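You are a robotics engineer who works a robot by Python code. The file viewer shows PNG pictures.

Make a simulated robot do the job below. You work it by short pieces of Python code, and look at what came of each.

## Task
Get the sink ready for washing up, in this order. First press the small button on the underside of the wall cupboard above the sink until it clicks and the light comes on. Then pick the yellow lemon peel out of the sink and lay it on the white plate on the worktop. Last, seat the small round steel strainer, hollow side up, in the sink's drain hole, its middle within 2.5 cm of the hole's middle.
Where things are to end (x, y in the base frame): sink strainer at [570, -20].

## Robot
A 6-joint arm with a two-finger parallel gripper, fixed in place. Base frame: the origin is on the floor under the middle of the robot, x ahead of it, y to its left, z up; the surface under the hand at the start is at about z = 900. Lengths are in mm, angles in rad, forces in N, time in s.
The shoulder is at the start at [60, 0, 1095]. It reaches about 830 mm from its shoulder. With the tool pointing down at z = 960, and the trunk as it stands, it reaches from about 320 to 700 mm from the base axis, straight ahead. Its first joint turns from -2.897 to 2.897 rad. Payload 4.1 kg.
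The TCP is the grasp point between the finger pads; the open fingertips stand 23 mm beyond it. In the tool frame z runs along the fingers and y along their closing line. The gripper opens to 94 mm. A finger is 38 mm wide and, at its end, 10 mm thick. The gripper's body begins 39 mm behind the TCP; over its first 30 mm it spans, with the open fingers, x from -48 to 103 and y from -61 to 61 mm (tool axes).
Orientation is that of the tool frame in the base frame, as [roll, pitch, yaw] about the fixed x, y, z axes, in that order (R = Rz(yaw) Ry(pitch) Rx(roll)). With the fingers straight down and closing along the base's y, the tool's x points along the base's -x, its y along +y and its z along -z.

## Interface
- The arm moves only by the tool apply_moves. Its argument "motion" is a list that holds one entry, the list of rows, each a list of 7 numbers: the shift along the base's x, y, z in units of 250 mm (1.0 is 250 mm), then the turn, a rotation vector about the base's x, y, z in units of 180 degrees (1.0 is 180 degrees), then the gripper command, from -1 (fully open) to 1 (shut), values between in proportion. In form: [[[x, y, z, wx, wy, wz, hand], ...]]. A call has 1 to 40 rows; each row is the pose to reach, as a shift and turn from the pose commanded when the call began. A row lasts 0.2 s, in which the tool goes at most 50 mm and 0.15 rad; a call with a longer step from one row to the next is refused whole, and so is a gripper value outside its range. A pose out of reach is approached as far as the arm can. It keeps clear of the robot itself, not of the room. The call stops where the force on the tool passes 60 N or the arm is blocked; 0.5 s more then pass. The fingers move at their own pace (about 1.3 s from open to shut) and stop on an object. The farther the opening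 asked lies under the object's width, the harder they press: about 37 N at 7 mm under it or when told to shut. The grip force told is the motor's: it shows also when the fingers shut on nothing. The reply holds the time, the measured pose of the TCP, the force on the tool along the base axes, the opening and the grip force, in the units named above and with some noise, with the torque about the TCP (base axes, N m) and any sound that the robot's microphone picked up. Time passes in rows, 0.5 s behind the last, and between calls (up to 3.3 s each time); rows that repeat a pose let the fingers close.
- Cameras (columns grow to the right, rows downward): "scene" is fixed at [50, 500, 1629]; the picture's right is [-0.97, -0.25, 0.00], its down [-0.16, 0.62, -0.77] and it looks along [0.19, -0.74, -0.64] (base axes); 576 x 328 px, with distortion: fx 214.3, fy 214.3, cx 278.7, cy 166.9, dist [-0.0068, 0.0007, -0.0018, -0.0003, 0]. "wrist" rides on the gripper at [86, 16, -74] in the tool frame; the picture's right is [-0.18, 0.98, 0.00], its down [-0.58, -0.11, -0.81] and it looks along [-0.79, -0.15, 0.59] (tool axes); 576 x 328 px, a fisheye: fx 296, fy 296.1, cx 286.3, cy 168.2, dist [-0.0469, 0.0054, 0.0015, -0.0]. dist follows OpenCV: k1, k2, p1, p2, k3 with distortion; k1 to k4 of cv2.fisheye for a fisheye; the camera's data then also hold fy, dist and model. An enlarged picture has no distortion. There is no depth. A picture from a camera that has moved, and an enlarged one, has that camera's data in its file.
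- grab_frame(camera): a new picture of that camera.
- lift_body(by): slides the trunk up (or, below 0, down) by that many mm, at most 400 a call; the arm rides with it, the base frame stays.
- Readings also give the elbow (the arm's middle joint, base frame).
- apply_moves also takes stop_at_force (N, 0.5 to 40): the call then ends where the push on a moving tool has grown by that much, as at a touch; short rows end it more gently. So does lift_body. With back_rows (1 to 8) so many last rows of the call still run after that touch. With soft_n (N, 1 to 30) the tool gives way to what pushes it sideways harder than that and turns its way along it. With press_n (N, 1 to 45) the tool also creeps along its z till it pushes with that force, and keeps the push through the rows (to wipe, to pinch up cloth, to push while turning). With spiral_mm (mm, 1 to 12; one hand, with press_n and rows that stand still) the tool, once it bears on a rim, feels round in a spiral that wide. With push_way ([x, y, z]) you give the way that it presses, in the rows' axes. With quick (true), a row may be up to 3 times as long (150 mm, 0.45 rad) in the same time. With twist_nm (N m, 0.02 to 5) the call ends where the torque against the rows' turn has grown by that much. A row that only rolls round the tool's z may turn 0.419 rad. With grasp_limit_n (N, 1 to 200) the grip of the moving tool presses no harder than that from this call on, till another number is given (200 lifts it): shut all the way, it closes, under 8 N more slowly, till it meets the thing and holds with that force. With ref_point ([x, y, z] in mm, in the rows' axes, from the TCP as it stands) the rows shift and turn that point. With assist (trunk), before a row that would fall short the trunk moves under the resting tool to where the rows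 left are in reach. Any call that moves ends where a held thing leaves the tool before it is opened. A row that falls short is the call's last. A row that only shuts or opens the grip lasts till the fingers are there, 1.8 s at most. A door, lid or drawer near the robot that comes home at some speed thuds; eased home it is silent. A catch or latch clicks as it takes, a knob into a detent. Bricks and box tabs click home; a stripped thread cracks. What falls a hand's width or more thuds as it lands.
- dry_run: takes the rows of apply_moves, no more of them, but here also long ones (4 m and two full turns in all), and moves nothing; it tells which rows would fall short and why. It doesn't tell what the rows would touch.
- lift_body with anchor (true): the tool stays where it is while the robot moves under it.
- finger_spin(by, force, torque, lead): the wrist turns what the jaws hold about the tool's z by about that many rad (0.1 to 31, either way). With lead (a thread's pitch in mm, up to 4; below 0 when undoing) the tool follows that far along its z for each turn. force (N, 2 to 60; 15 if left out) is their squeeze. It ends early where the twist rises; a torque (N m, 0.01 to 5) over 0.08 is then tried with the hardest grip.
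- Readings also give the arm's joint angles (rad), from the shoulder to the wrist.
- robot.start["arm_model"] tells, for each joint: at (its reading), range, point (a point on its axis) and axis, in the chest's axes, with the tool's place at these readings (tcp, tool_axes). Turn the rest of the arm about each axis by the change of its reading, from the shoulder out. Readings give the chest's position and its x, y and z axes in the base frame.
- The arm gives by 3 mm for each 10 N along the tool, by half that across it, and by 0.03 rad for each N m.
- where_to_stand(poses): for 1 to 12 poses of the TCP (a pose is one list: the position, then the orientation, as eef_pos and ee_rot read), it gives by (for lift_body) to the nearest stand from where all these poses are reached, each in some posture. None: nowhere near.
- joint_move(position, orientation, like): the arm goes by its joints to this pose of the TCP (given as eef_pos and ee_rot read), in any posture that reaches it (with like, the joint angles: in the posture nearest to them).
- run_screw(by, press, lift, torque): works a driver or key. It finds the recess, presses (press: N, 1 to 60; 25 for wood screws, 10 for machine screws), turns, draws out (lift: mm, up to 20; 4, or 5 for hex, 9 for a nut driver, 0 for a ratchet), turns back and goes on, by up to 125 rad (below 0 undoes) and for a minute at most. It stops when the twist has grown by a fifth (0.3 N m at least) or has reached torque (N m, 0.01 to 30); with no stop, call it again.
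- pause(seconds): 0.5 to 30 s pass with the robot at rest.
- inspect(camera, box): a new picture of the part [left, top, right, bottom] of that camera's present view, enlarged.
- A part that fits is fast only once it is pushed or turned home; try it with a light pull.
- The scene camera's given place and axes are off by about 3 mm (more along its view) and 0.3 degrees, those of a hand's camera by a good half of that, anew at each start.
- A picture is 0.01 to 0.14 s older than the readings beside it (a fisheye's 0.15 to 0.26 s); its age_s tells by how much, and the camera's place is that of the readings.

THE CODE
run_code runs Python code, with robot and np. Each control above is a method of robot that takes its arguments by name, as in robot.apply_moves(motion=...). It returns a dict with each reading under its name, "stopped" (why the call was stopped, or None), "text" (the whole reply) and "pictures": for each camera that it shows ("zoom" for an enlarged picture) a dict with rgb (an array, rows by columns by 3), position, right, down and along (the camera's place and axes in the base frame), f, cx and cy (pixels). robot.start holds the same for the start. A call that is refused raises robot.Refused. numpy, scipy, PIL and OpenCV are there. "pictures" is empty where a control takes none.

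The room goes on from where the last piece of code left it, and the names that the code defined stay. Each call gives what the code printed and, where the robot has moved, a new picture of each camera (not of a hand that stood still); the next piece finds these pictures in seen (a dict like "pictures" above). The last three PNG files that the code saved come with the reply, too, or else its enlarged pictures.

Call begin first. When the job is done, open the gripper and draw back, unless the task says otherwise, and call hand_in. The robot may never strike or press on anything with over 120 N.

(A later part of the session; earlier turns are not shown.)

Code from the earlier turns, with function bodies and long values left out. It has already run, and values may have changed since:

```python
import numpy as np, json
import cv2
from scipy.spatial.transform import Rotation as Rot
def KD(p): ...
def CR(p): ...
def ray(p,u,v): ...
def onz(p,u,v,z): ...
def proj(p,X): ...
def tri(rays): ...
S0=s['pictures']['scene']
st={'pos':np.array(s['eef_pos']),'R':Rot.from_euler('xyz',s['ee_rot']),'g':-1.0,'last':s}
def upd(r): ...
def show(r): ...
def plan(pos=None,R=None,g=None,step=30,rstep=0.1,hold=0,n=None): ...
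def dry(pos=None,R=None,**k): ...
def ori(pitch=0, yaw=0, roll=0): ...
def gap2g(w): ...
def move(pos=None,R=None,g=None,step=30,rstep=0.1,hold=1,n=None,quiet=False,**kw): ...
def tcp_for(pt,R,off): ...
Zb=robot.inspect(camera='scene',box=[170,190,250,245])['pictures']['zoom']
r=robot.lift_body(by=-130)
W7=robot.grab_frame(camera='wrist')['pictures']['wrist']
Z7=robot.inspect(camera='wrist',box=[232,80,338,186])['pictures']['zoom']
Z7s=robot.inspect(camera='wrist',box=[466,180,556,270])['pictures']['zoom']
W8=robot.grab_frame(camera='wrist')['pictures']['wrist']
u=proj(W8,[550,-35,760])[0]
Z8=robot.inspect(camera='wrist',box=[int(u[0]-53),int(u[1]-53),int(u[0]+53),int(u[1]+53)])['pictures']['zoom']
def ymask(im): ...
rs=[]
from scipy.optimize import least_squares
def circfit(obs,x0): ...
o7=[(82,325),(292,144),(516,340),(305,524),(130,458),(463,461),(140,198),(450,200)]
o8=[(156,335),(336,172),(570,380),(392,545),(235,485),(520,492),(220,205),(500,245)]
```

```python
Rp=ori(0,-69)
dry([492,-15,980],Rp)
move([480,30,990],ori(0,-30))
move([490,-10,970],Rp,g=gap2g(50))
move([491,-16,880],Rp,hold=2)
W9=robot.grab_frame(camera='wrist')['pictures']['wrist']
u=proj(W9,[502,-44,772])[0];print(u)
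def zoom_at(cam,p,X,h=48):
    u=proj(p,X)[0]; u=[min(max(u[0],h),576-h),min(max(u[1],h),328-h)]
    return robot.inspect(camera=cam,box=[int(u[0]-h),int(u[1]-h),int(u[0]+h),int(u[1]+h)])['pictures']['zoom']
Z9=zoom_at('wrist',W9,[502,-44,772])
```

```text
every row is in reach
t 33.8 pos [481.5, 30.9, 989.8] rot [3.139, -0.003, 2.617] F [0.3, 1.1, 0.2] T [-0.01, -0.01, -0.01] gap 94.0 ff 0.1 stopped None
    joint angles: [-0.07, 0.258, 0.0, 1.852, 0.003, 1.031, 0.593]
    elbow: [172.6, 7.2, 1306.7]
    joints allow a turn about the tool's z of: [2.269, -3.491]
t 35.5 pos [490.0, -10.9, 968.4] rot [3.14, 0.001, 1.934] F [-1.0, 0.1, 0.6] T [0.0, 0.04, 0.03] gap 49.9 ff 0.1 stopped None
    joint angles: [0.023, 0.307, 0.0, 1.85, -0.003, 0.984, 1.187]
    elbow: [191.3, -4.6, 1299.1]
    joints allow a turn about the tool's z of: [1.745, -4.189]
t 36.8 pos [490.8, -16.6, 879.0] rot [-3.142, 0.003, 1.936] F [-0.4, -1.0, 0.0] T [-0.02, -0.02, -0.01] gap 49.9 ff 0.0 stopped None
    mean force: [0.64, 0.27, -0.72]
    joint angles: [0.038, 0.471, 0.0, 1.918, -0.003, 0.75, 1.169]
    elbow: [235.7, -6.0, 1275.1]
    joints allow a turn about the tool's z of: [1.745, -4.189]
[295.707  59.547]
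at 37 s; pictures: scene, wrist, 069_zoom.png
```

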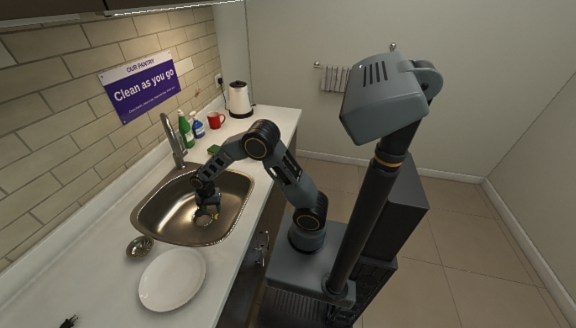

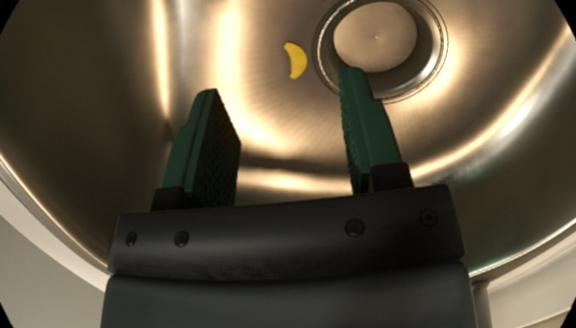

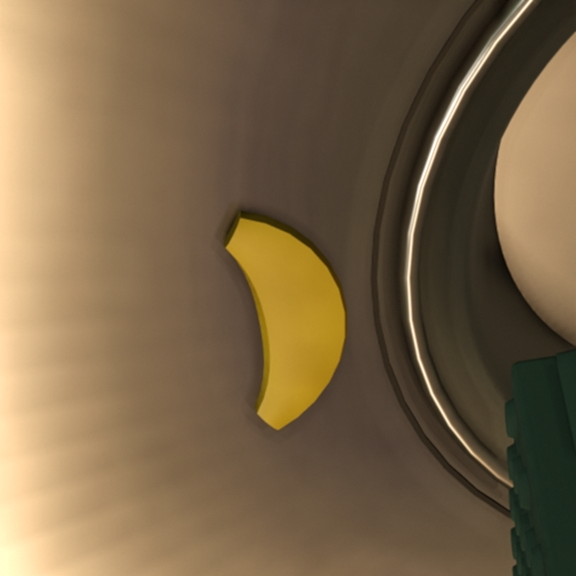

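```python
C={}
for nm,a,b,c in [('A1',(88,150),(138,176),(278,430)),('A2',(95,134),(142,161),(257,413)),('B1',(191,80),(227,107),(225,247)),('B2',(213,82),(247,109),(241,218))]:
    C[nm]=tri([ray(Z7,*a),ray(Z8,*b),ray(Z9,*c)]);print(nm,C[nm])
print('drain',tri([ray(Z7,303,305),ray(Z8,383,334),ray(W9,376,37)]))
zt=np.mean([v[0][2] for v in C.values()])
for uv in [(278,430),(257,413),(225,247),(241,218),(345,320),(267,330),(374,290),(408,280)]: print(uv,onz(Z9,*uv,zt))
```

```text
A1 (array([504.534, -61.455, 773.334]), [np.float64(1.328789924445562), np.float64(1.020154396470506), np.float64(0.323697601751134)])
A2 (array([500.908, -58.778, 773.855]), [np.float64(1.2539399622943286), np.float64(0.8850713110113602), np.float64(0.38497093491993983)])
B1 (array([491.867, -34.16 , 773.952]), [np.float64(1.253416317614269), np.float64(0.9849677182112813), np.float64(0.2687628785510909)])
B2 (array([492.953, -29.355, 774.677]), [np.float64(1.1057789052665257), np.float64(1.0502933460421207), np.float64(0.05559409345454719)])
drain (array([563.982, -22.748, 747.958]), [np.float64(1.2752702144372203), np.float64(0.47760031373346784), np.float64(0.8872410089455961)])
(278, 430) [504.173 -60.729 773.955]
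(257, 413) [500.584 -58.392 773.955]
(225, 247) [491.629 -33.998 773.955]
(241, 218) [492.977 -29.724 773.955]
(345, 320) [509.605 -41.525 773.955]
(267, 330) [499.398 -44.928 773.955]
(374, 290) [512.379 -36.475 773.955]
(408, 280) [516.479 -34.254 773.955]
at 37 s; pictures: none, as the robot has not moved
```

```python
Rp=ori(0,-69.8)
move([503,-44,850],Rp,g=gap2g(30),step=20)
move([503,-44,808],Rp,step=12,hold=2)
W10=robot.grab_frame(camera='wrist')['pictures']['wrist']
Z10=zoom_at('wrist',W10,[503,-44,778],h=70)
```

```text
t 38.0 pos [502.4, -44.9, 850.2] rot [3.139, -0.006, 1.929] F [0.6, 1.2, 0.1] T [0.0, 0.0, 0.0] gap 29.8 ff 0.0 stopped None
    joint angles: [0.105, 0.569, 0.0, 1.866, 0.009, 0.709, 1.103]
    elbow: [258.3, -21.0, 1259.9]
    joints allow a turn about the tool's z of: [1.92, -4.014]
t 39.3 pos [503.8, -44.2, 807.0] rot [3.139, -0.006, 1.929] F [0.1, 0.1, 0.3] T [-0.01, -0.04, 0.0] gap 29.8 ff 0.0 stopped None
    mean force: [-0.27, 0.29, -0.16]
    joint angles: [0.103, 0.668, 0.0, 1.855, 0.009, 0.618, 1.103]
    elbow: [279.6, -22.7, 1235.2]
    joints allow a turn about the tool's z of: [1.92, -4.014]
at 39 s; pictures: scene, wrist, 074_zoom.png
```

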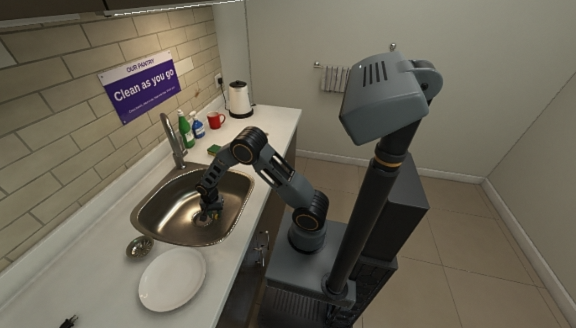

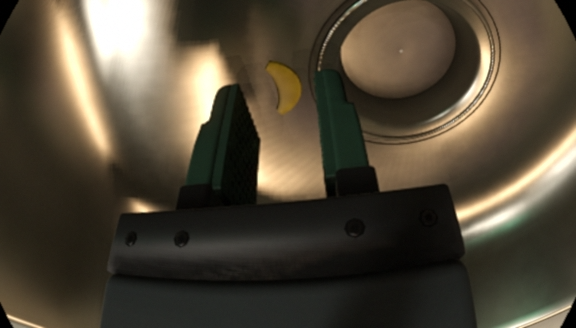

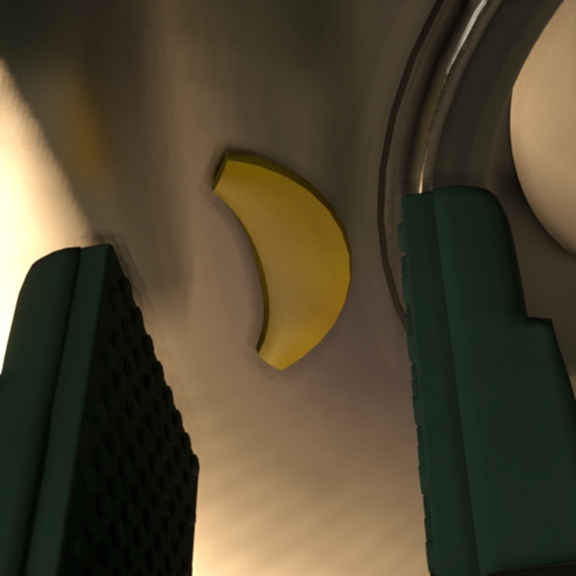

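```python
r=move([503,-44,787],Rp,step=1.5,hold=0,stop_at_force=3)
W11=robot.grab_frame(camera='wrist')['pictures']['wrist']
Z11=zoom_at('wrist',W11,[503,-44,774],h=70)
```

```text
t 42.7 pos [503.9, -44.1, 788.1] rot [3.139, -0.006, 1.929] F [0.6, 0.1, 0.8] T [0.0, 0.01, 0.02] gap 29.8 ff 0.1 stopped stopped in row 14: the force on the tool changed by as much as was asked; the commanded pose now lies on the row's line, as far along as the tool got
    joint angles: [0.103, 0.712, 0.0, 1.85, 0.01, 0.581, 1.103]
    elbow: [289.9, -24.0, 1228.1]
    joints allow a turn about the tool's z of: [1.92, -4.014]
    stopped in row 14: the force on the tool changed by as much as was asked; the commanded pose now lies on the row's line, as far along as the tool got
at 43 s; pictures: scene, wrist, 078_zoom.png
```

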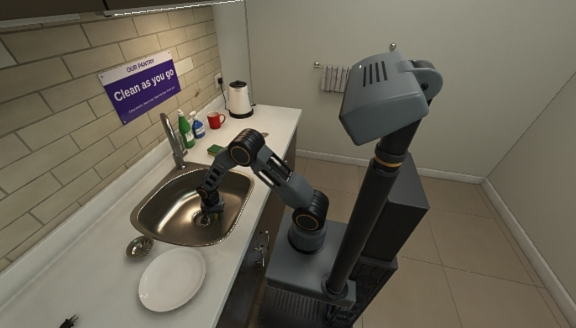

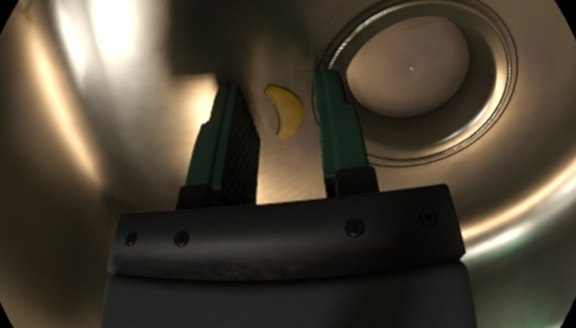

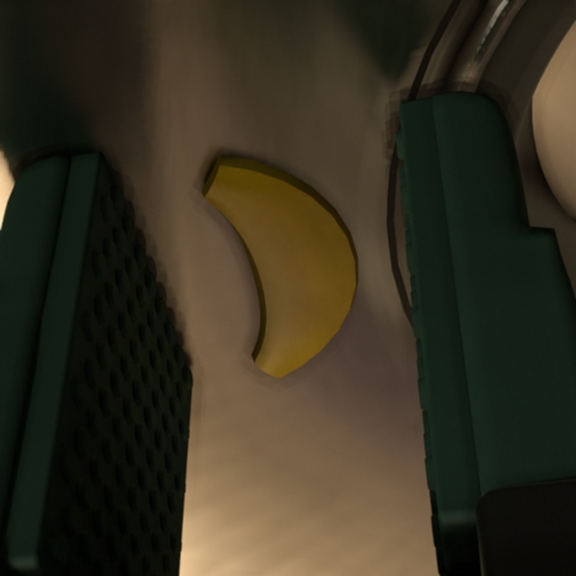

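```python
P=np.array(st['last']['eef_pos']);Rm=Rot.from_euler('xyz',st['last']['ee_rot'])
for nm,uv,z in [('Lnear',(100,153),765),('Lfar',(192,372),765),('Rnear',(402,100),765),('A2',(252,357),768.5),('A1',(278,378),768.5),('B1',(204,195),768.5),('B2',(219,166),768.5),('apex',(357,275),768.5)]:
    print(nm,Rm.inv().apply(onz(Z11,*uv,z)-P))
for nm,a,b,c in [('A2',(257,413),(257,351),(252,357)),('B1',(225,247),(213,190),(204,195))]:
    print(nm,tri([ray(Z9,*a),ray(Z10,*b),ray(Z11,*c)]))
```

```text
Lnear [ 17.005 -17.724  23.157]
Lfar [-17.59  -16.867  22.951]
Rnear [17.452 14.012 23.242]
A2 [-12.63   -7.803  19.504]
A1 [-16.97   -5.416  19.485]
B1 [12.397 -7.518 19.655]
B2 [15.684 -5.109 19.681]
apex [-1.709  6.678 19.607]
A2 (array([502.597, -69.774, 757.417]), [np.float64(0.49916847985983126), np.float64(0.7380797888924191), np.float64(0.35764668410592615)])
B1 (array([492.825, -41.798, 759.62 ]), [np.float64(0.44849107705610997), np.float64(0.7555113540743937), np.float64(0.3088799273985708)])
at 43 s; pictures: none, as the robot has not moved
```

```python
r=move(st['pos']+[0,0,-1.5],Rp,n=2,hold=3,stop_at_force=8)
print('drain',tri([ray(W9,376,37),ray(W10,401,50),ray(W11,411,68)]))
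print('drain',tri([ray(Z7,303,305),ray(Z8,383,334),ray(W9,376,37),ray(W10,401,50),ray(W11,411,68)]))
for Z in (Z7,Z8,Z9,Z10,Z11): print(Z['position'],Z['along'],Z['f'],Z['cx'],Z['cy'])
Zs=robot.inspect(camera='scene',box=[185,195,245,240])['pictures']['zoom']
```

```text
t 43.8 pos [503.8, -44.2, 788.1] rot [-3.139, 0.002, 1.921] F [-0.7, -0.5, 5.5] T [0.03, 0.16, -0.02] gap 29.8 ff 0.1 stopped None
    mean force: [0.09, -0.11, 5.01]
    joint angles: [0.099, 0.712, 0.0, 1.848, -0.005, 0.581, 1.126]
    elbow: [290.2, -20.4, 1226.9]
    joints allow a turn about the tool's z of: [1.745, -4.014]
drain (array([568.51 , -27.206, 735.112]), [np.float64(1.0168940398955228), np.float64(1.1408101616749249), np.float64(0.13155366308304461)])
drain (array([566.606, -24.677, 740.474]), [np.float64(2.322584732729128), np.float64(0.31459640668035926), np.float64(1.234447283520801), np.float64(1.325217415340058), np.float64(1.2809941715746394)])
[ 384.    28.  1106.2] [ 0.544 -0.145 -0.826] 1534.8 295.2 480.9
[ 412.4   97.4 1096. ] [ 0.545 -0.148 -0.825] 1414.0 639.3 546.6
[474.6  69.6 953.1] [ 0.144 -0.796 -0.588] 1453.2 237.8 881.5
[488.5  42.3 881.2] [ 0.138 -0.791 -0.596] 1087.4 293.3 568.6
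[488.3  41.2 862.7] [ 0.137 -0.791 -0.597] 1117.4 289.1 484.9
at 44 s; pictures: scene, wrist, 081_zoom.png
```

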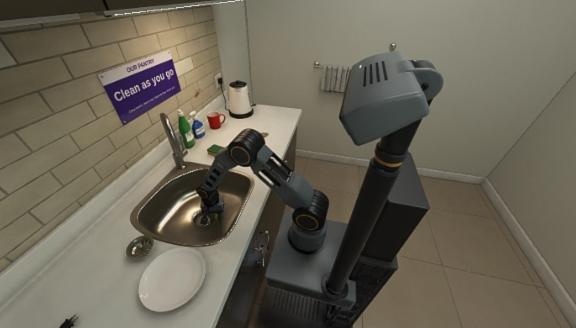

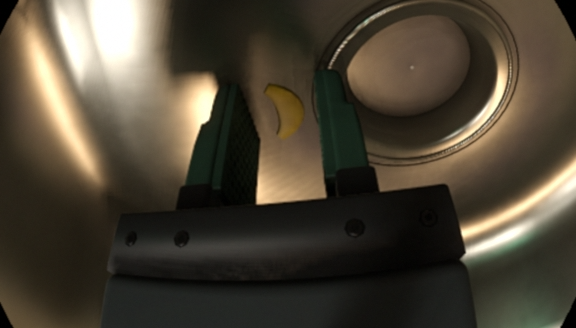

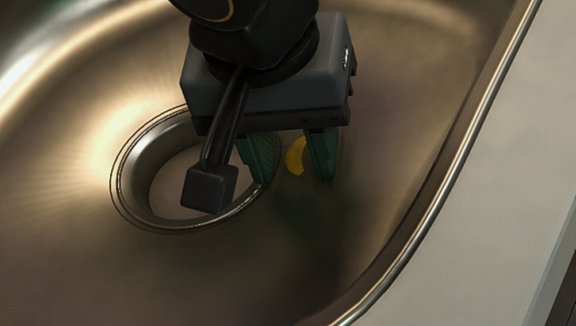

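```python
ty=Rp.apply([0,1,0]);tx=Rp.apply([1,0,0]);print(ty,tx)
# tilt so that the +y (drain side) finger goes lower: rotate about tool x by +4 deg
Rt=Rp*Rot.from_euler('x',4,degrees=True)
print('tool y',Rt.apply([0,1,0]))
tip=np.array([503,-44,765.])+1.0*ty
move(tcp_for(tip+[0,0,2],Rt,[0,0,23]),Rt,n=3)
move(g=gap2g(21),hold=1)
r=move(st['pos']+[0,0,-8],Rt,step=0.7,hold=0,stop_at_force=3)
r=move(st['pos']+[0,0,-1.0],Rt,n=1,hold=4)
W12=robot.grab_frame(camera='wrist')['pictures']['wrist']
Z12=zoom_at('wrist',W12,[503,-44,770],h=70)
```

```text
[0.938 0.345 0.   ] [-0.345  0.938  0.   ]
tool y [ 0.936  0.344 -0.07 ]
t 44.8 pos [506.3, -44.2, 790.6] rot [-3.072, 0.003, 1.921] F [0.5, 0.8, -0.1] T [0.0, 0.01, 0.02] gap 29.8 ff 0.1 stopped None
    joint angles: [0.086, 0.737, 0.0, 1.794, -0.051, 0.675, 1.176]
    elbow: [296.7, -17.7, 1218.2]
    joints allow a turn about the tool's z of: [1.745, -4.189]
t 45.8 pos [506.2, -44.1, 790.6] rot [-3.07, 0.011, 1.92] F [0.7, -0.2, -0.4] T [0.01, 0.02, 0.01] gap 20.9 ff 0.1 stopped None
    mean force: [0.27, -0.07, 0.25]
    joint angles: [0.082, 0.735, 0.0, 1.798, -0.063, 0.67, 1.19]
    elbow: [293.2, -18.2, 1223.0]
    joints allow a turn about the tool's z of: [1.745, -4.189]
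t 48.1 pos [505.7, -43.8, 787.7] rot [-3.07, 0.011, 1.92] F [0.4, 0.0, 0.6] T [0.03, 0.02, 0.01] gap 20.9 ff 0.1 stopped stopped in row 9: the force on the tool changed by as much as was asked; the commanded pose now lies on the row's line, as far along as the tool got
    joint angles: [0.082, 0.742, 0.0, 1.799, -0.063, 0.663, 1.192]
    elbow: [297.6, -18.0, 1222.7]
    joints allow a turn about the tool's z of: [1.745, -4.189]
    stopped in row 9: the force on the tool changed by as much as was asked; the commanded pose now lies on the row's line, as far along as the tool got
t 49.1 pos [506.0, -44.3, 787.1] rot [-3.072, -0.008, 1.922] F [-0.4, -1.1, 2.1] T [0.04, 0.07, 0.06] gap 21.0 ff 0.9 stopped None
    mean force: [-0.53, -1.45, 2.06]
    joint angles: [0.087, 0.749, 0.0, 1.785, -0.038, 0.675, 1.162]
    elbow: [297.8, -19.1, 1221.7]
    joints allow a turn about the tool's z of: [1.745, -4.189]
at 49 s; pictures: scene, wrist, 088_zoom.png
```

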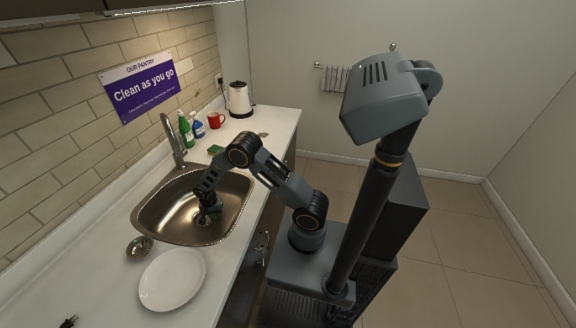

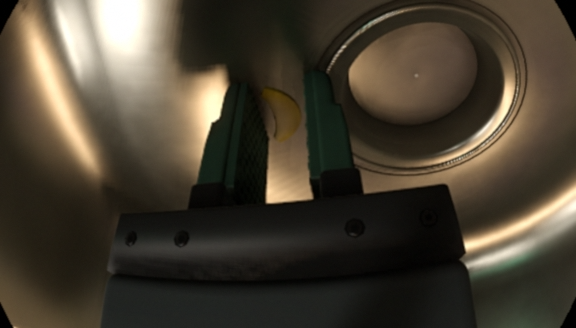

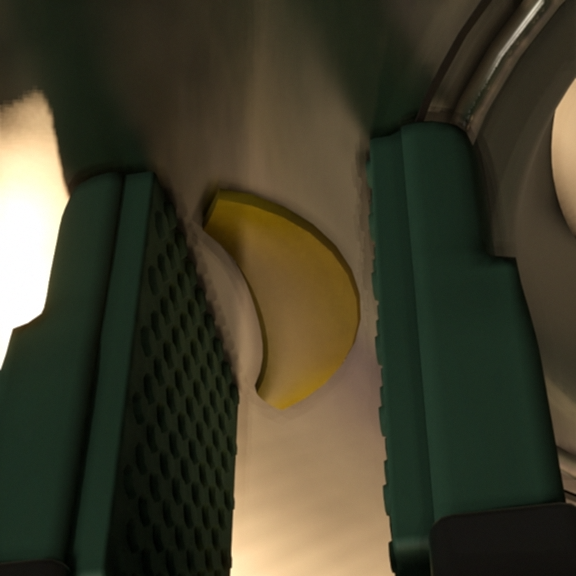

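```python
r=move(g=1.0,hold=3,grasp_limit_n=10)
W13=robot.grab_frame(camera='wrist')['pictures']['wrist']
Z13=zoom_at('wrist',W13,[503,-44,770],h=60)
```

```text
t 51.5 pos [506.1, -42.3, 786.7] rot [-3.072, -0.008, 1.922] F [0.3, 0.1, 4.0] T [-0.02, 0.03, 0.03] gap 4.6 ff 8.5 stopped None
    mean force: [-0.43, -0.27, 2.13]
    joint angles: [0.087, 0.747, 0.0, 1.787, -0.038, 0.677, 1.162]
    elbow: [297.7, -20.8, 1221.0]
    joints allow a turn about the tool's z of: [1.745, -4.189]
at 52 s; pictures: scene, wrist, 092_zoom.png
```

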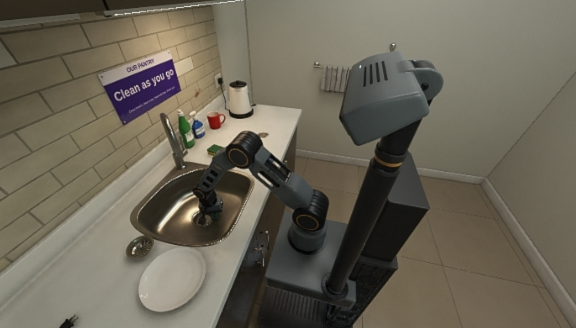

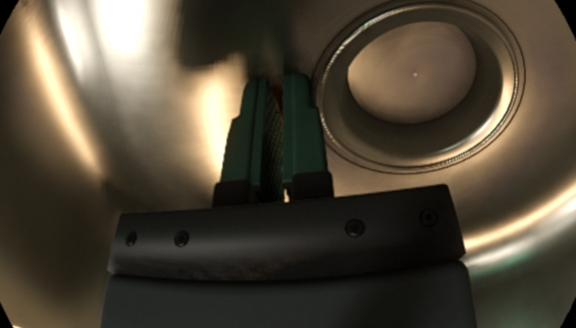

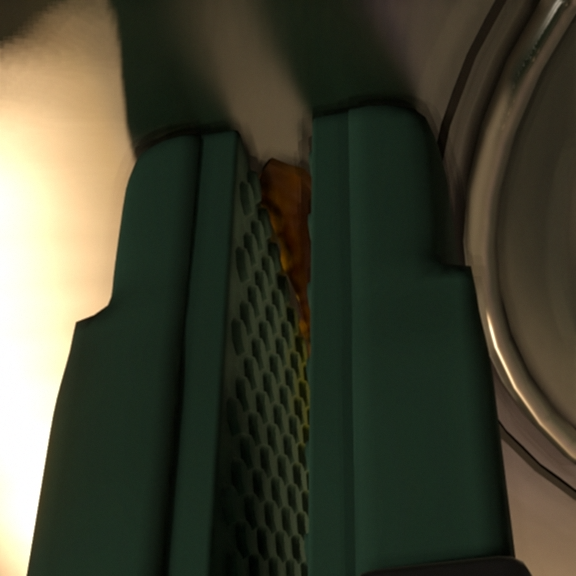

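```python
r=move(st['pos']+[0,0,20],Rt,step=5,hold=2)
W14=robot.grab_frame(camera='wrist')['pictures']['wrist']
Z14=zoom_at('wrist',W14,st['pos']+[0,0,-20],h=60)
Zs=robot.inspect(camera='scene',box=[185,195,245,240])['pictures']['zoom']
```

```text
t 53.0 pos [504.2, -45.5, 805.7] rot [-3.072, -0.008, 1.922] F [0.7, 0.0, -0.3] T [-0.02, -0.01, -0.03] gap 5.0 ff 7.7 stopped None
    mean force: [-0.04, 0.02, 0.1]
    joint angles: [0.089, 0.7, 0.0, 1.803, -0.037, 0.707, 1.159]
    elbow: [288.0, -21.7, 1232.1]
    joints allow a turn about the tool's z of: [1.745, -4.189]
at 53 s; pictures: scene, wrist, 096_zoom.png, 097_zoom.png
```

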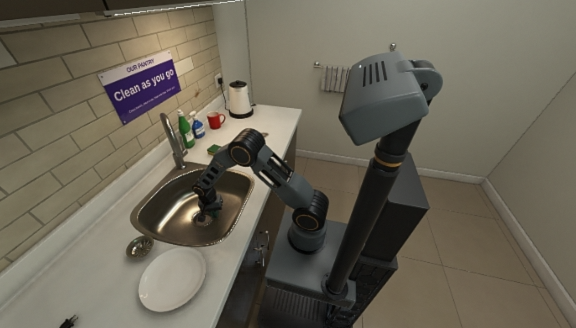

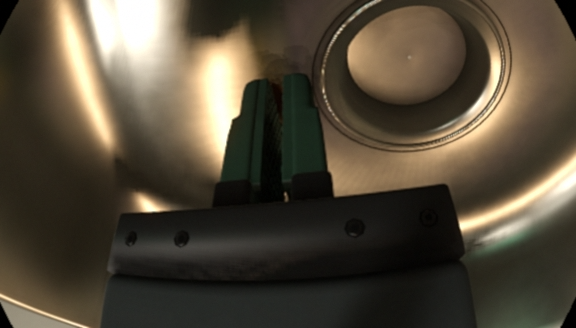

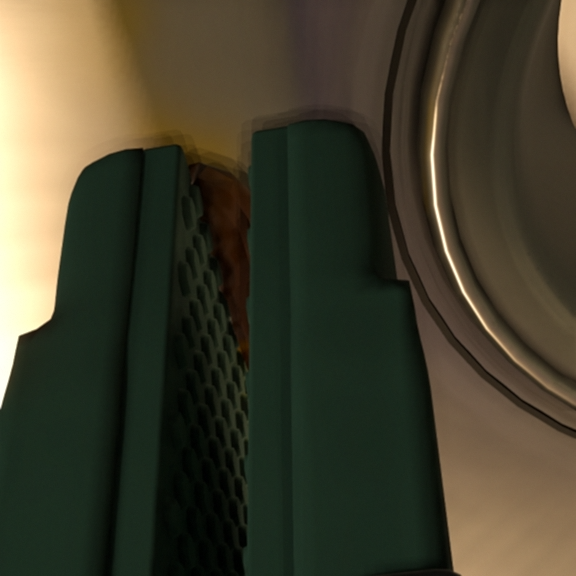

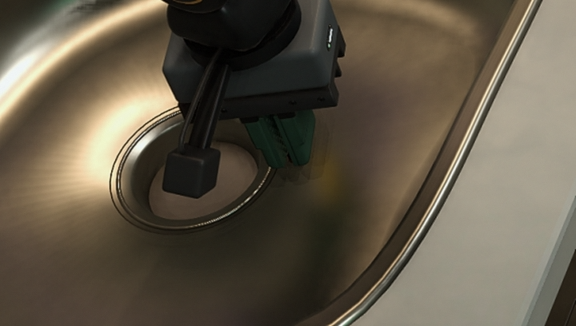

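```python
r=move([495,-20,900],Rp,step=15,hold=0)
r=move([480,40,990],Rp,step=20,hold=1)
W15=robot.grab_frame(camera='wrist')['pictures']['wrist']
Z15=zoom_at('wrist',W15,st['pos']+[0,0,-20],h=48)
Zs=zoom_at('scene',S0,st['pos']+[0,0,-20],h=27)
```

```text
t 54.8 pos [494.0, -20.0, 897.7] rot [-3.139, -0.002, 1.922] F [-0.2, 0.8, 0.0] T [-0.02, -0.01, 0.01] gap 4.9 ff 7.3 stopped None
    joint angles: [0.047, 0.445, 0.0, 1.887, 0.002, 0.813, 1.171]
    elbow: [225.3, -9.1, 1280.0]
    joints allow a turn about the tool's z of: [1.745, -4.189]
t 56.4 pos [479.2, 42.8, 988.4] rot [3.137, -0.002, 1.921] F [1.0, 0.3, 0.3] T [-0.01, 0.0, -0.01] gap 4.9 ff 7.9 stopped None
    joint angles: [-0.098, 0.258, 0.0, 1.854, 0.005, 1.028, 1.314]
    elbow: [175.8, 11.6, 1306.8]
    joints allow a turn about the tool's z of: [1.571, -4.189]
at 56 s; pictures: scene, wrist, 102_zoom.png, 103_zoom.png
```

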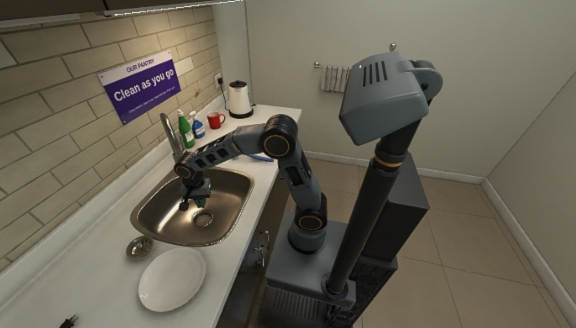

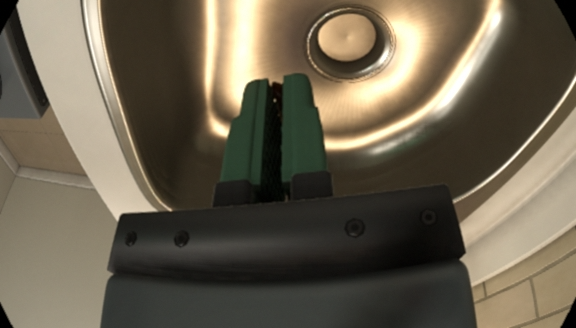

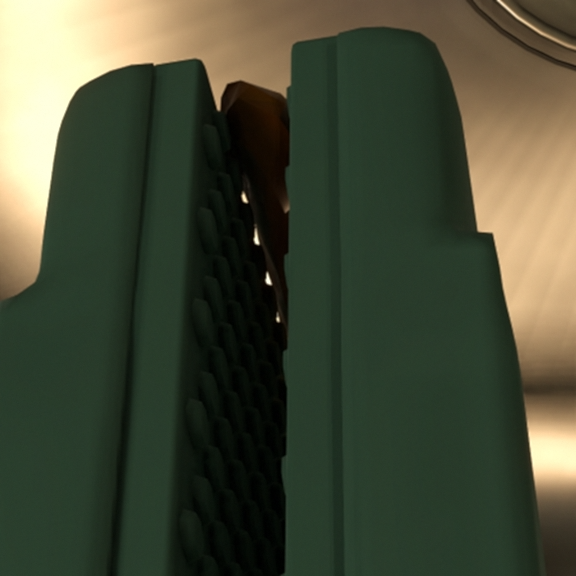

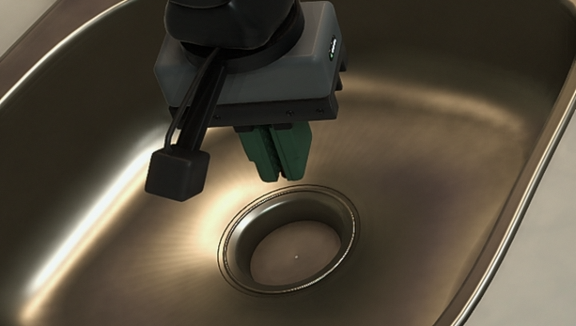

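```python
print(circfit([(S0,[(139,290),(205,262),(160,311),(186,247),(150,264),(198,290)]),(W8,[(460,30),(530,154),(480,122),(463,75)]),(W7,[(520,90),(560,167),(535,22),(530,147)])],[454,300,915,110]))
r=move([455,200,1000],ori(0,-45),step=20,hold=0)
r=move([455,295,975],ori(0,-20),step=20,hold=2)
W16=robot.grab_frame(camera='wrist')['pictures']['wrist']
Zs=robot.inspect(camera='scene',box=[110,220,230,320])['pictures']['zoom']
```

```text
(array([448.732, 292.29 , 921.444,  98.514]), np.float64(5.436908682195877))
t 58.7 pos [453.3, 202.6, 998.5] rot [3.14, -0.002, 2.356] F [0.0, -0.3, 0.4] T [0.0, -0.01, 0.03] gap 4.9 ff 7.5 stopped None
    joint angles: [-0.471, 0.307, 0.0, 1.754, 0.003, 1.082, 1.255]
    elbow: [171.0, 61.5, 1303.1]
    joints allow a turn about the tool's z of: [1.745, -4.189]
t 60.2 pos [455.2, 295.8, 970.7] rot [-3.139, -0.008, 2.784] F [1.1, -0.3, 0.5] T [0.02, -0.01, 0.01] gap 4.9 ff 7.1 stopped None
    mean force: [-0.07, 0.49, 0.05]
    joint angles: [-0.644, 0.494, 0.0, 1.562, 0.005, 1.093, 0.997]
    elbow: [203.1, 110.8, 1275.0]
    joints allow a turn about the tool's z of: [1.92, -4.014]
at 60 s; pictures: scene, wrist, 108_zoom.png
```

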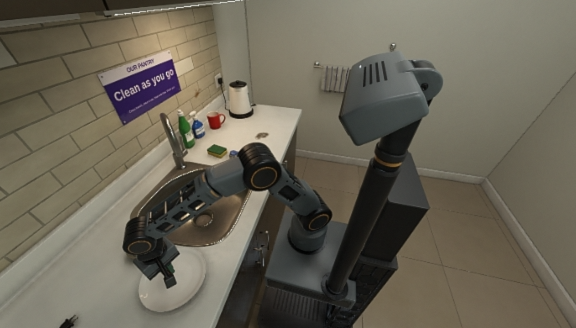

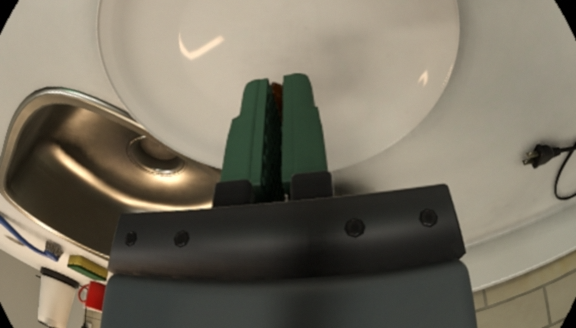

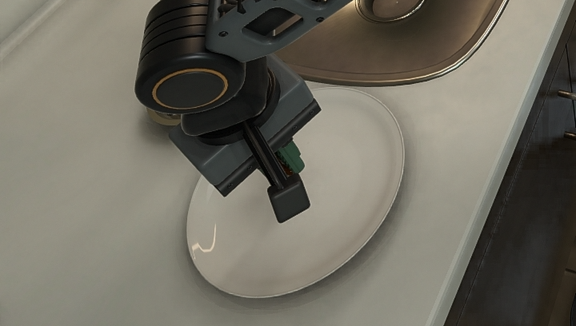

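```python
Rq=ori(0,-20)
r=move([452,294,952],Rq,step=10,hold=0)
r=move([452,294,915],Rq,step=1.5,hold=0,stop_at_force=2.5)
W17=robot.grab_frame(camera='wrist')['pictures']['wrist']
Z17=zoom_at('wrist',W17,st['pos']+[0,0,-20],h=60)
```

```text
t 64.9 pos [452.4, 296.0, 948.8] rot [-3.139, -0.007, 2.792] F [0.1, 1.3, -0.5] T [-0.03, -0.03, 0.02] gap 4.9 ff 7.2 stopped None
    joint angles: [-0.644, 0.515, 0.0, 1.599, 0.005, 1.033, 0.988]
    elbow: [210.3, 111.5, 1266.6]
    joints allow a turn about the tool's z of: [1.92, -4.014]
t 68.6 pos [451.5, 295.5, 931.8] rot [-3.139, -0.007, 2.792] F [0.3, 0.3, 0.9] T [-0.02, -0.01, 0.0] gap 4.9 ff 7.3 stopped stopped in row 16: the force on the tool changed by as much as was asked; the commanded pose now lies on the row's line, as far along as the tool got
    joint angles: [-0.644, 0.538, 0.0, 1.62, 0.005, 0.99, 0.988]
    elbow: [213.5, 111.9, 1264.9]
    joints allow a turn about the tool's z of: [1.92, -4.014]
    stopped in row 16: the force on the tool changed by as much as was asked; the commanded pose now lies on the row's line, as far along as the tool got
at 69 s; pictures: scene, wrist, 113_zoom.png
```

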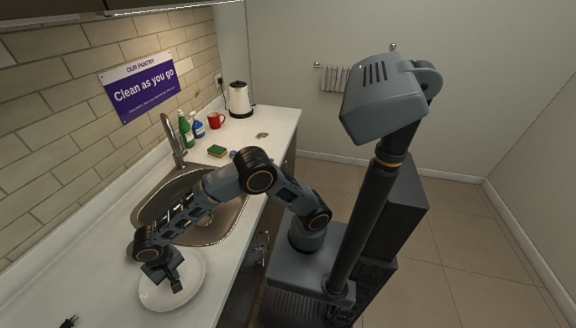

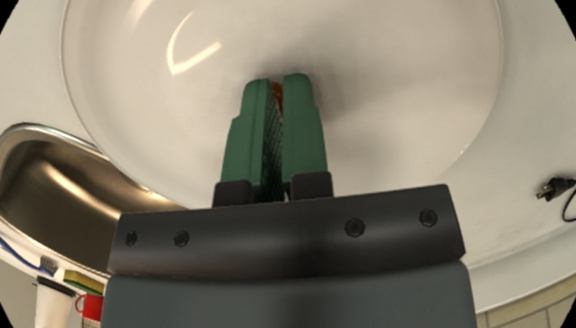

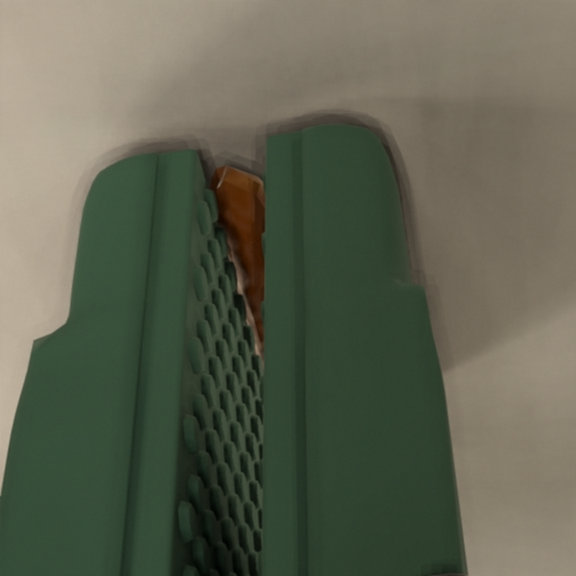

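```python
move(st['pos']+[0,0,0.7],Rq,n=1,hold=0,quiet=True)
rows=[[0,0,0,0,0,0,gap2g(w)] for w in (6,10,14,18,22,26,30,30)]
r=robot.apply_moves(motion=[rows]);show(r);st['g']=gap2g(30)
W18=robot.grab_frame(camera='wrist')['pictures']['wrist']
Z18=zoom_at('wrist',W18,st['pos']+[0,0,-20],h=60)
r=move(st['pos']+[0,0,40],Rq,step=8,hold=1)
W19=robot.grab_frame(camera='wrist')['pictures']['wrist']
Z19=zoom_at('wrist',W19,[452,295,910],h=48)
```

```text
t 74.8 pos [451.4, 295.3, 931.3] rot [3.139, 0.001, 2.796] F [0.5, -0.3, 0.4] T [0.02, -0.01, 0.01] gap 29.9 ff 0.1 stopped None
    mean force: [-0.02, -0.1, 0.24]
    joint angles: [-0.644, 0.532, 0.0, 1.628, 0.0, 0.979, 0.991]
    elbow: [213.3, 114.0, 1266.4]
    joints allow a turn about the tool's z of: [1.92, -4.014]
t 76.2 pos [450.7, 294.6, 972.3] rot [3.139, 0.001, 2.796] F [0.7, 0.9, 0.5] T [0.0, -0.06, -0.02] gap 29.9 ff 0.2 stopped None
    joint angles: [-0.646, 0.478, 0.0, 1.587, 0.0, 1.075, 0.993]
    elbow: [200.6, 108.5, 1279.3]
    joints allow a turn about the tool's z of: [1.92, -4.014]
at 76 s; pictures: scene, wrist, 118_zoom.png, 121_zoom.png
```

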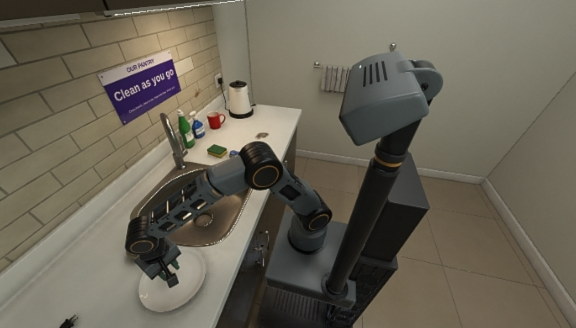

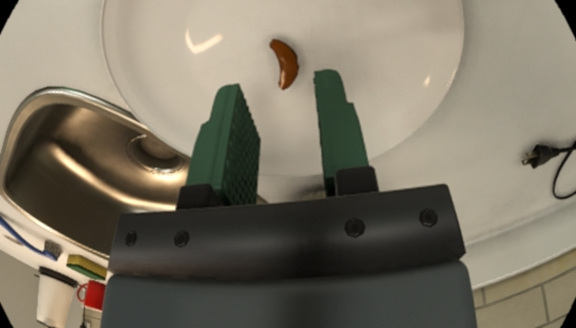

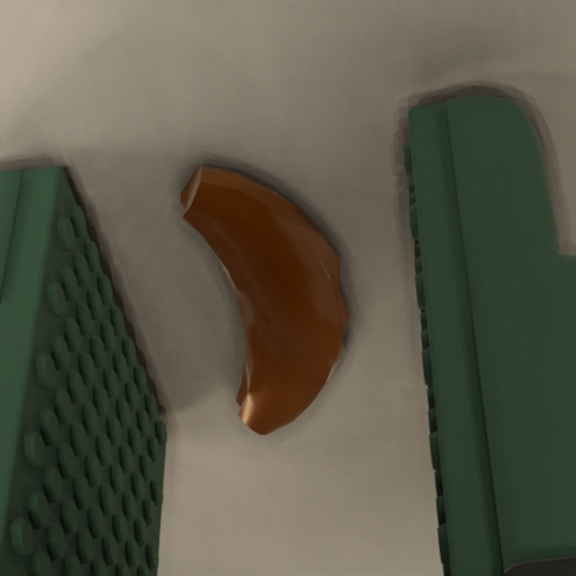

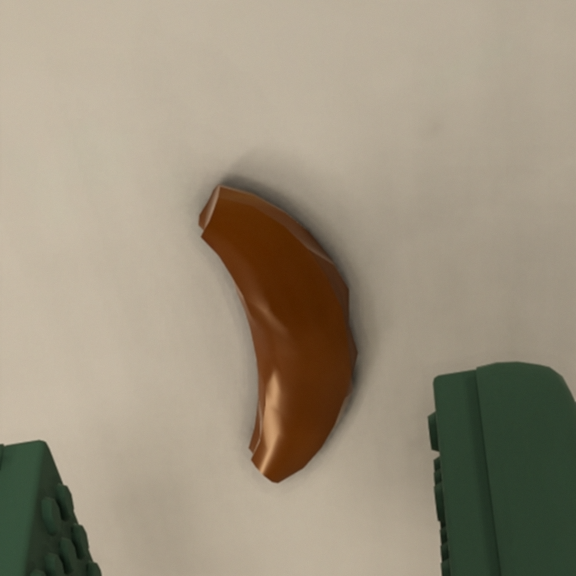

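```python
r=move([480,280,1020],ori(-10,0),g=-1.0,hold=0)
r=move([590,240,1010],ori(-20,0),hold=2)
W20=robot.grab_frame(camera='wrist')['pictures']['wrist']
Z20=zoom_at('wrist',W20,[630,240,912],h=75)
r=move([610,290,1000],ori(-15,-35),hold=2)
W21=robot.grab_frame(camera='wrist')['pictures']['wrist']
Z21=zoom_at('wrist',W21,[630,240,912],h=75)
```

```text
t 77.6 pos [481.2, 278.6, 1020.4] rot [3.135, -0.173, -3.14] F [0.3, 1.5, -0.4] T [0.0, 0.01, -0.02] gap 94.0 ff 0.1 stopped None
    joint angles: [-0.553, 0.565, 0.0, 1.306, 0.098, 1.415, 0.531]
    elbow: [227.1, 106.5, 1259.9]
    joints allow a turn about the tool's z of: [2.443, -3.491]
t 79.3 pos [587.2, 239.6, 1007.6] rot [3.139, -0.34, 3.14] F [0.3, -0.4, -0.2] T [0.01, 0.01, -0.03] gap 94.0 ff 0.1 stopped None
    joint angles: [-0.387, 1.189, 0.0, 0.257, 0.143, 2.007, 0.429]
    elbow: [339.7, 112.7, 1094.9]
    out of reach, approached as far as the arm can: row 4 (row 4: joint 5 at its end (1 is at the shoulder); short by 4.0 mm and 0.0 rad)
    joints allow a turn about the tool's z of: [2.443, -3.316]
t 80.4 pos [591.8, 262.3, 1002.1] rot [-3.137, -0.302, 2.88] F [0.0, 0.0, -0.7] T [-0.02, 0.01, -0.03] gap 94.0 ff 0.1 stopped None
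    joint angles: [-0.401, 1.215, 0.0, 0.22, 0.195, 1.944, 0.714]
    elbow: [339.4, 117.8, 1089.0]
    out of reach, approached as far as the arm can: row 4 (row 4: the arm is stretched; short by 10.0 mm and 0.087 rad)
    joints allow a turn about the tool's z of: [2.269, -3.665]
at 80 s; pictures: scene, wrist, 126_zoom.png, 129_zoom.png
```

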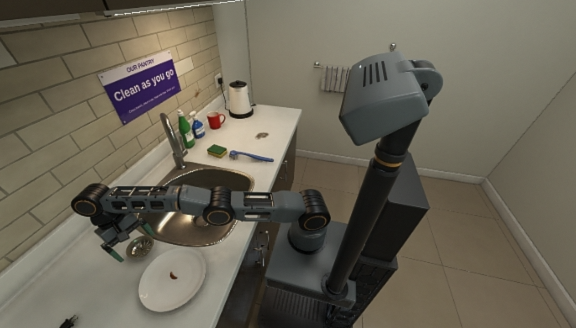

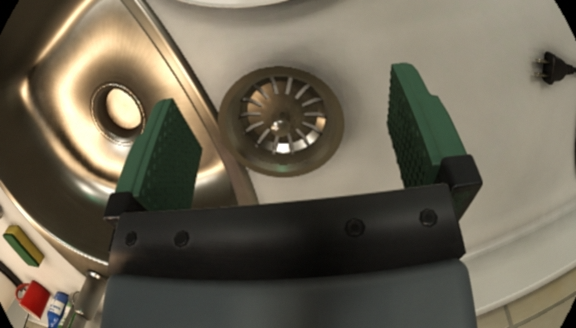

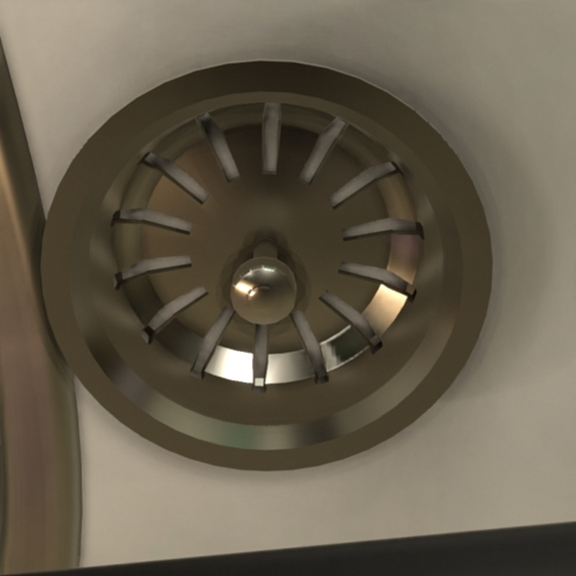

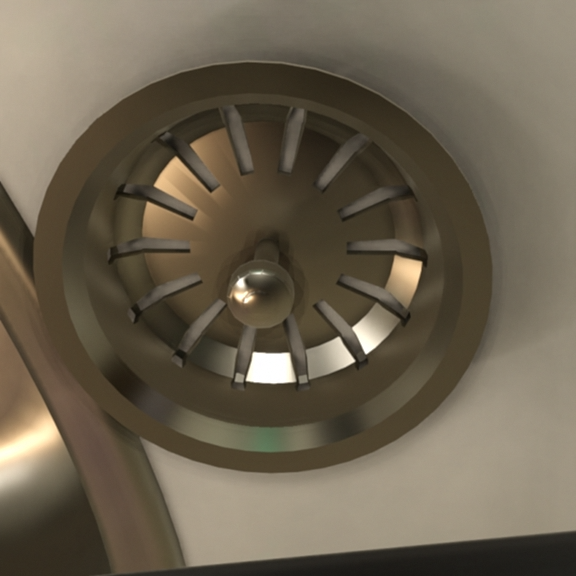

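```python
r20=[(42,265),(265,60),(492,262),(268,470),(105,122),(430,120),(425,412),(110,415)]
r21=[(34,268),(262,61),(492,278),(272,472),(95,122),(430,128),(425,418),(108,416)]
r7=[(82,290),(386,212),(180,336),(305,162),(300,297),(165,188),(115,326),(360,176)]
print('rim',circfit([(Z20,r20),(Z21,r21),(Z7s,r7)],[630,240,920,42]))
K=tri([ray(Z20,264,290),ray(Z21,261,294),ray(Z7s,231,262)]);print('knob',K)
print('knob dia',np.linalg.norm(onz(Z20,230,290,K[0][2])-onz(Z20,297,290,K[0][2])))
zr=circfit([(Z20,r20),(Z21,r21),(Z7s,r7)],[630,240,920,42])[0]
for uv,dz in [((73,262),0),((461,262),0),((92,255),-4),((443,260),-4),((113,235),-12),((422,235),-12),((143,235),-18),((390,235),-18),((266,243),-18)]:
    P=onz(Z20,*uv,zr[2]+dz);print(uv,P,np.hypot(*(P[:2]-zr[:2])))
# drain circles
W=W11
print('drain outer',circfit([(Z7,o7),(Z8,o8)],[570,-25,760,50]))
for zz in (760,763):
  for Z,pts in [(Z7,[(82,325),(516,340),(292,144),(305,524),(110,325),(488,340),(137,330),(463,335)]),(W13,[(311,92),(525,80),(420,174),(324,95),(511,80)])]:
    print(zz,[onz(Z,*p,zz)[:2].round(1).tolist() for p in pts])
for yaw in (0,-20,-45):
    print(robot.where_to_stand(poses=[[632,240,930,*ori(0,yaw).as_euler('xyz')],[632,240,990,*ori(0,yaw).as_euler('xyz')],[567,-24,770,*ori(0,yaw).as_euler('xyz')]])['text'])
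```

```text
rim (array([622.151, 237.873, 918.304,  44.608]), np.float64(1.6335744106279364))
knob (array([620.893, 238.377, 921.767]), [np.float64(0.1496261640542717), np.float64(0.4742586346260509), np.float64(0.36235094496435294)])
knob dia 13.039373715511516
(73, 262) [611.017 201.58  918.304] 37.96169346840258
(461, 262) [622.363 276.365 918.304] 38.49251470098047
(92, 255) [611.824 204.624 914.304] 34.8154525826471
(443, 260) [623.366 273.372 914.304] 35.519887121848846
(113, 235) [611.519 207.909 906.304] 31.794384441266526
(422, 235) [621.089 270.274 906.304] 32.4183640756228
(143, 235) [614.926 212.816 900.304] 26.077274225232813
(390, 235) [622.807 264.178 900.304] 26.313208075520922
(266, 243) [620.672 238.305 900.304] 1.5403876234022305
drain outer (array([564.505, -23.432, 771.263,  53.881]), np.float64(2.367127087994014))
760 [[556.8, -79.0], [576.8, 30.6], [516.6, -16.8], [626.6, -32.5], [557.8, -71.7], [575.8, 23.6], [560.3, -65.1], [573.5, 17.4]]
760 [[514.7, -36.0], [613.8, 7.4], [594.8, -79.3], [520.6, -36.2], [605.2, 3.4]]
763 [[555.3, -78.0], [575.2, 30.6], [515.5, -16.4], [624.5, -32.0], [556.3, -70.9], [574.2, 23.6], [558.7, -64.3], [571.9, 17.5]]
763 [[514.1, -33.5], [610.3, 8.5], [591.9, -75.6], [519.9, -33.8], [602.0, 4.7]]
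by: None
by: None
by: None
at 80 s; pictures: scene, wrist
```

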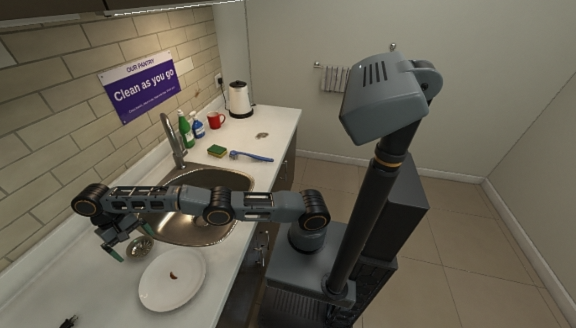

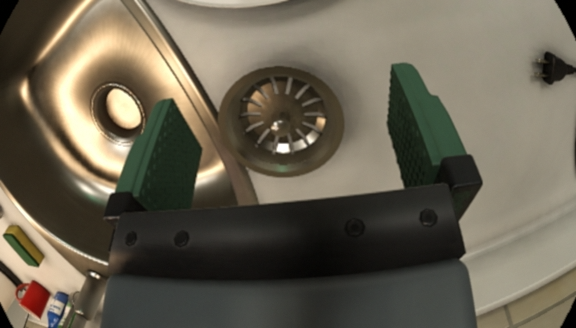

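```python
Rs=ori(0,0)
dry([600,238,985],Rs); dry([621.5,238,930],Rs)
r=move([600,238,985],Rs,g=gap2g(25),step=15,rstep=0.06,hold=1)
r=move([621,238,962],Rs,step=10,hold=2)
W22=robot.grab_frame(camera='wrist')['pictures']['wrist']
Z22=zoom_at('wrist',W22,[621,238,922],h=80)
```

```text
every row is in reach
every row is in reach
t 82.5 pos [599.5, 236.6, 987.5] rot [-3.141, 0.0, 3.141] F [-0.1, 0.4, -0.4] T [0.0, -0.02, -0.02] gap 67.2 ff 0.0 stopped None
    joint angles: [-0.414, 0.817, 0.0, 0.981, 0.0, 1.346, 0.414]
    elbow: [291.0, 100.3, 1202.4]
    joints allow a turn about the tool's z of: [2.443, -3.316]
t 84.3 pos [621.7, 235.7, 963.7] rot [-3.139, -0.002, 3.141] F [0.2, 1.7, -0.5] T [0.03, -0.02, -0.01] gap 39.9 ff 0.1 stopped None
    mean force: [-0.15, -0.06, 0.01]
    joint angles: [-0.396, 0.934, 0.0, 0.838, 0.0, 1.374, 0.396]
    elbow: [310.9, 103.5, 1174.4]
    joints allow a turn about the tool's z of: [2.618, -3.316]
at 85 s; pictures: scene, wrist, 140_zoom.png
```

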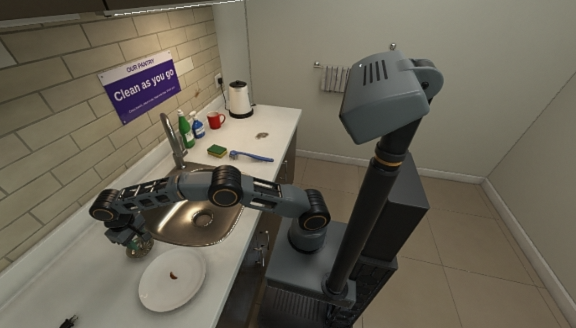

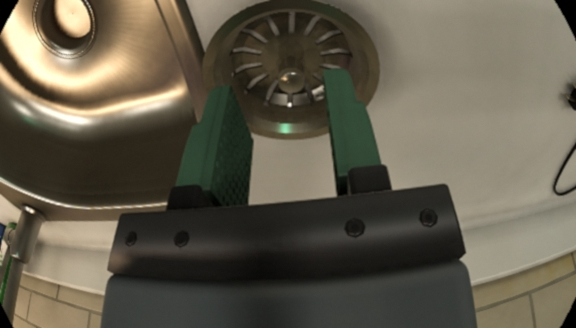

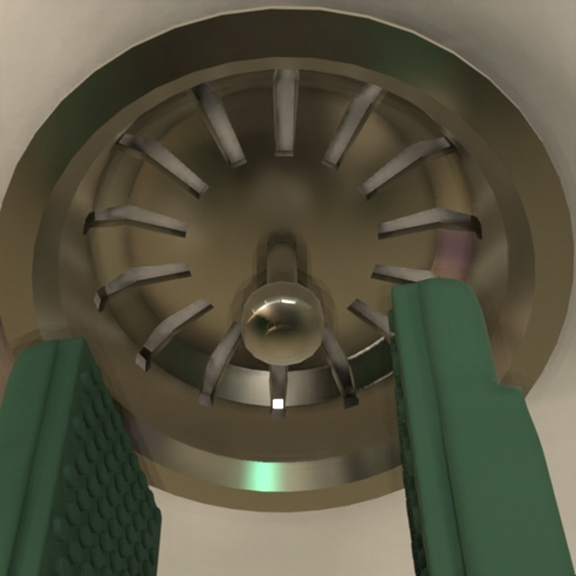

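```python
print(tri([ray(Z20,264,290),ray(Z21,261,294),ray(Z7s,231,262),ray(Z22,282,323)]))
for z in (918,920,922): print(onz(Z22,282,323,z))
r=move(g=gap2g(23),hold=3,grasp_limit_n=25)
W23=robot.grab_frame(camera='wrist')['pictures']['wrist']
Z23=zoom_at('wrist',W23,[621,238,922],h=80)
P=np.array(st['last']['eef_pos']);Rm=Rot.from_euler('xyz',st['last']['ee_rot'])
for z in (918,920,922): print(Rm.inv().apply(onz(Z22,282,323,z)-P))
```

```text
(array([620.668, 238.071, 921.784]), [np.float64(0.29824354367637695), np.float64(0.6369755527838848), np.float64(0.44848836531404324), np.float64(0.8776581143495356)])
[622.855 236.914 918.   ]
[621.397 237.146 920.   ]
[619.938 237.378 922.   ]
t 86.0 pos [621.0, 235.8, 964.0] rot [-3.139, -0.002, 3.141] F [0.0, -0.6, 0.3] T [0.01, 0.0, 0.0] gap 23.2 ff 0.0 stopped None
    mean force: [0.0, 0.13, -0.2]
    joint angles: [-0.398, 0.935, 0.0, 0.836, -0.002, 1.374, 0.396]
    elbow: [312.5, 104.7, 1175.4]
    joints allow a turn about the tool's z of: [2.618, -3.316]
[-1.947  1.234 45.993]
[-0.484  1.46  43.995]
[ 0.979  1.686 41.998]
at 86 s; pictures: scene, wrist, 144_zoom.png
```

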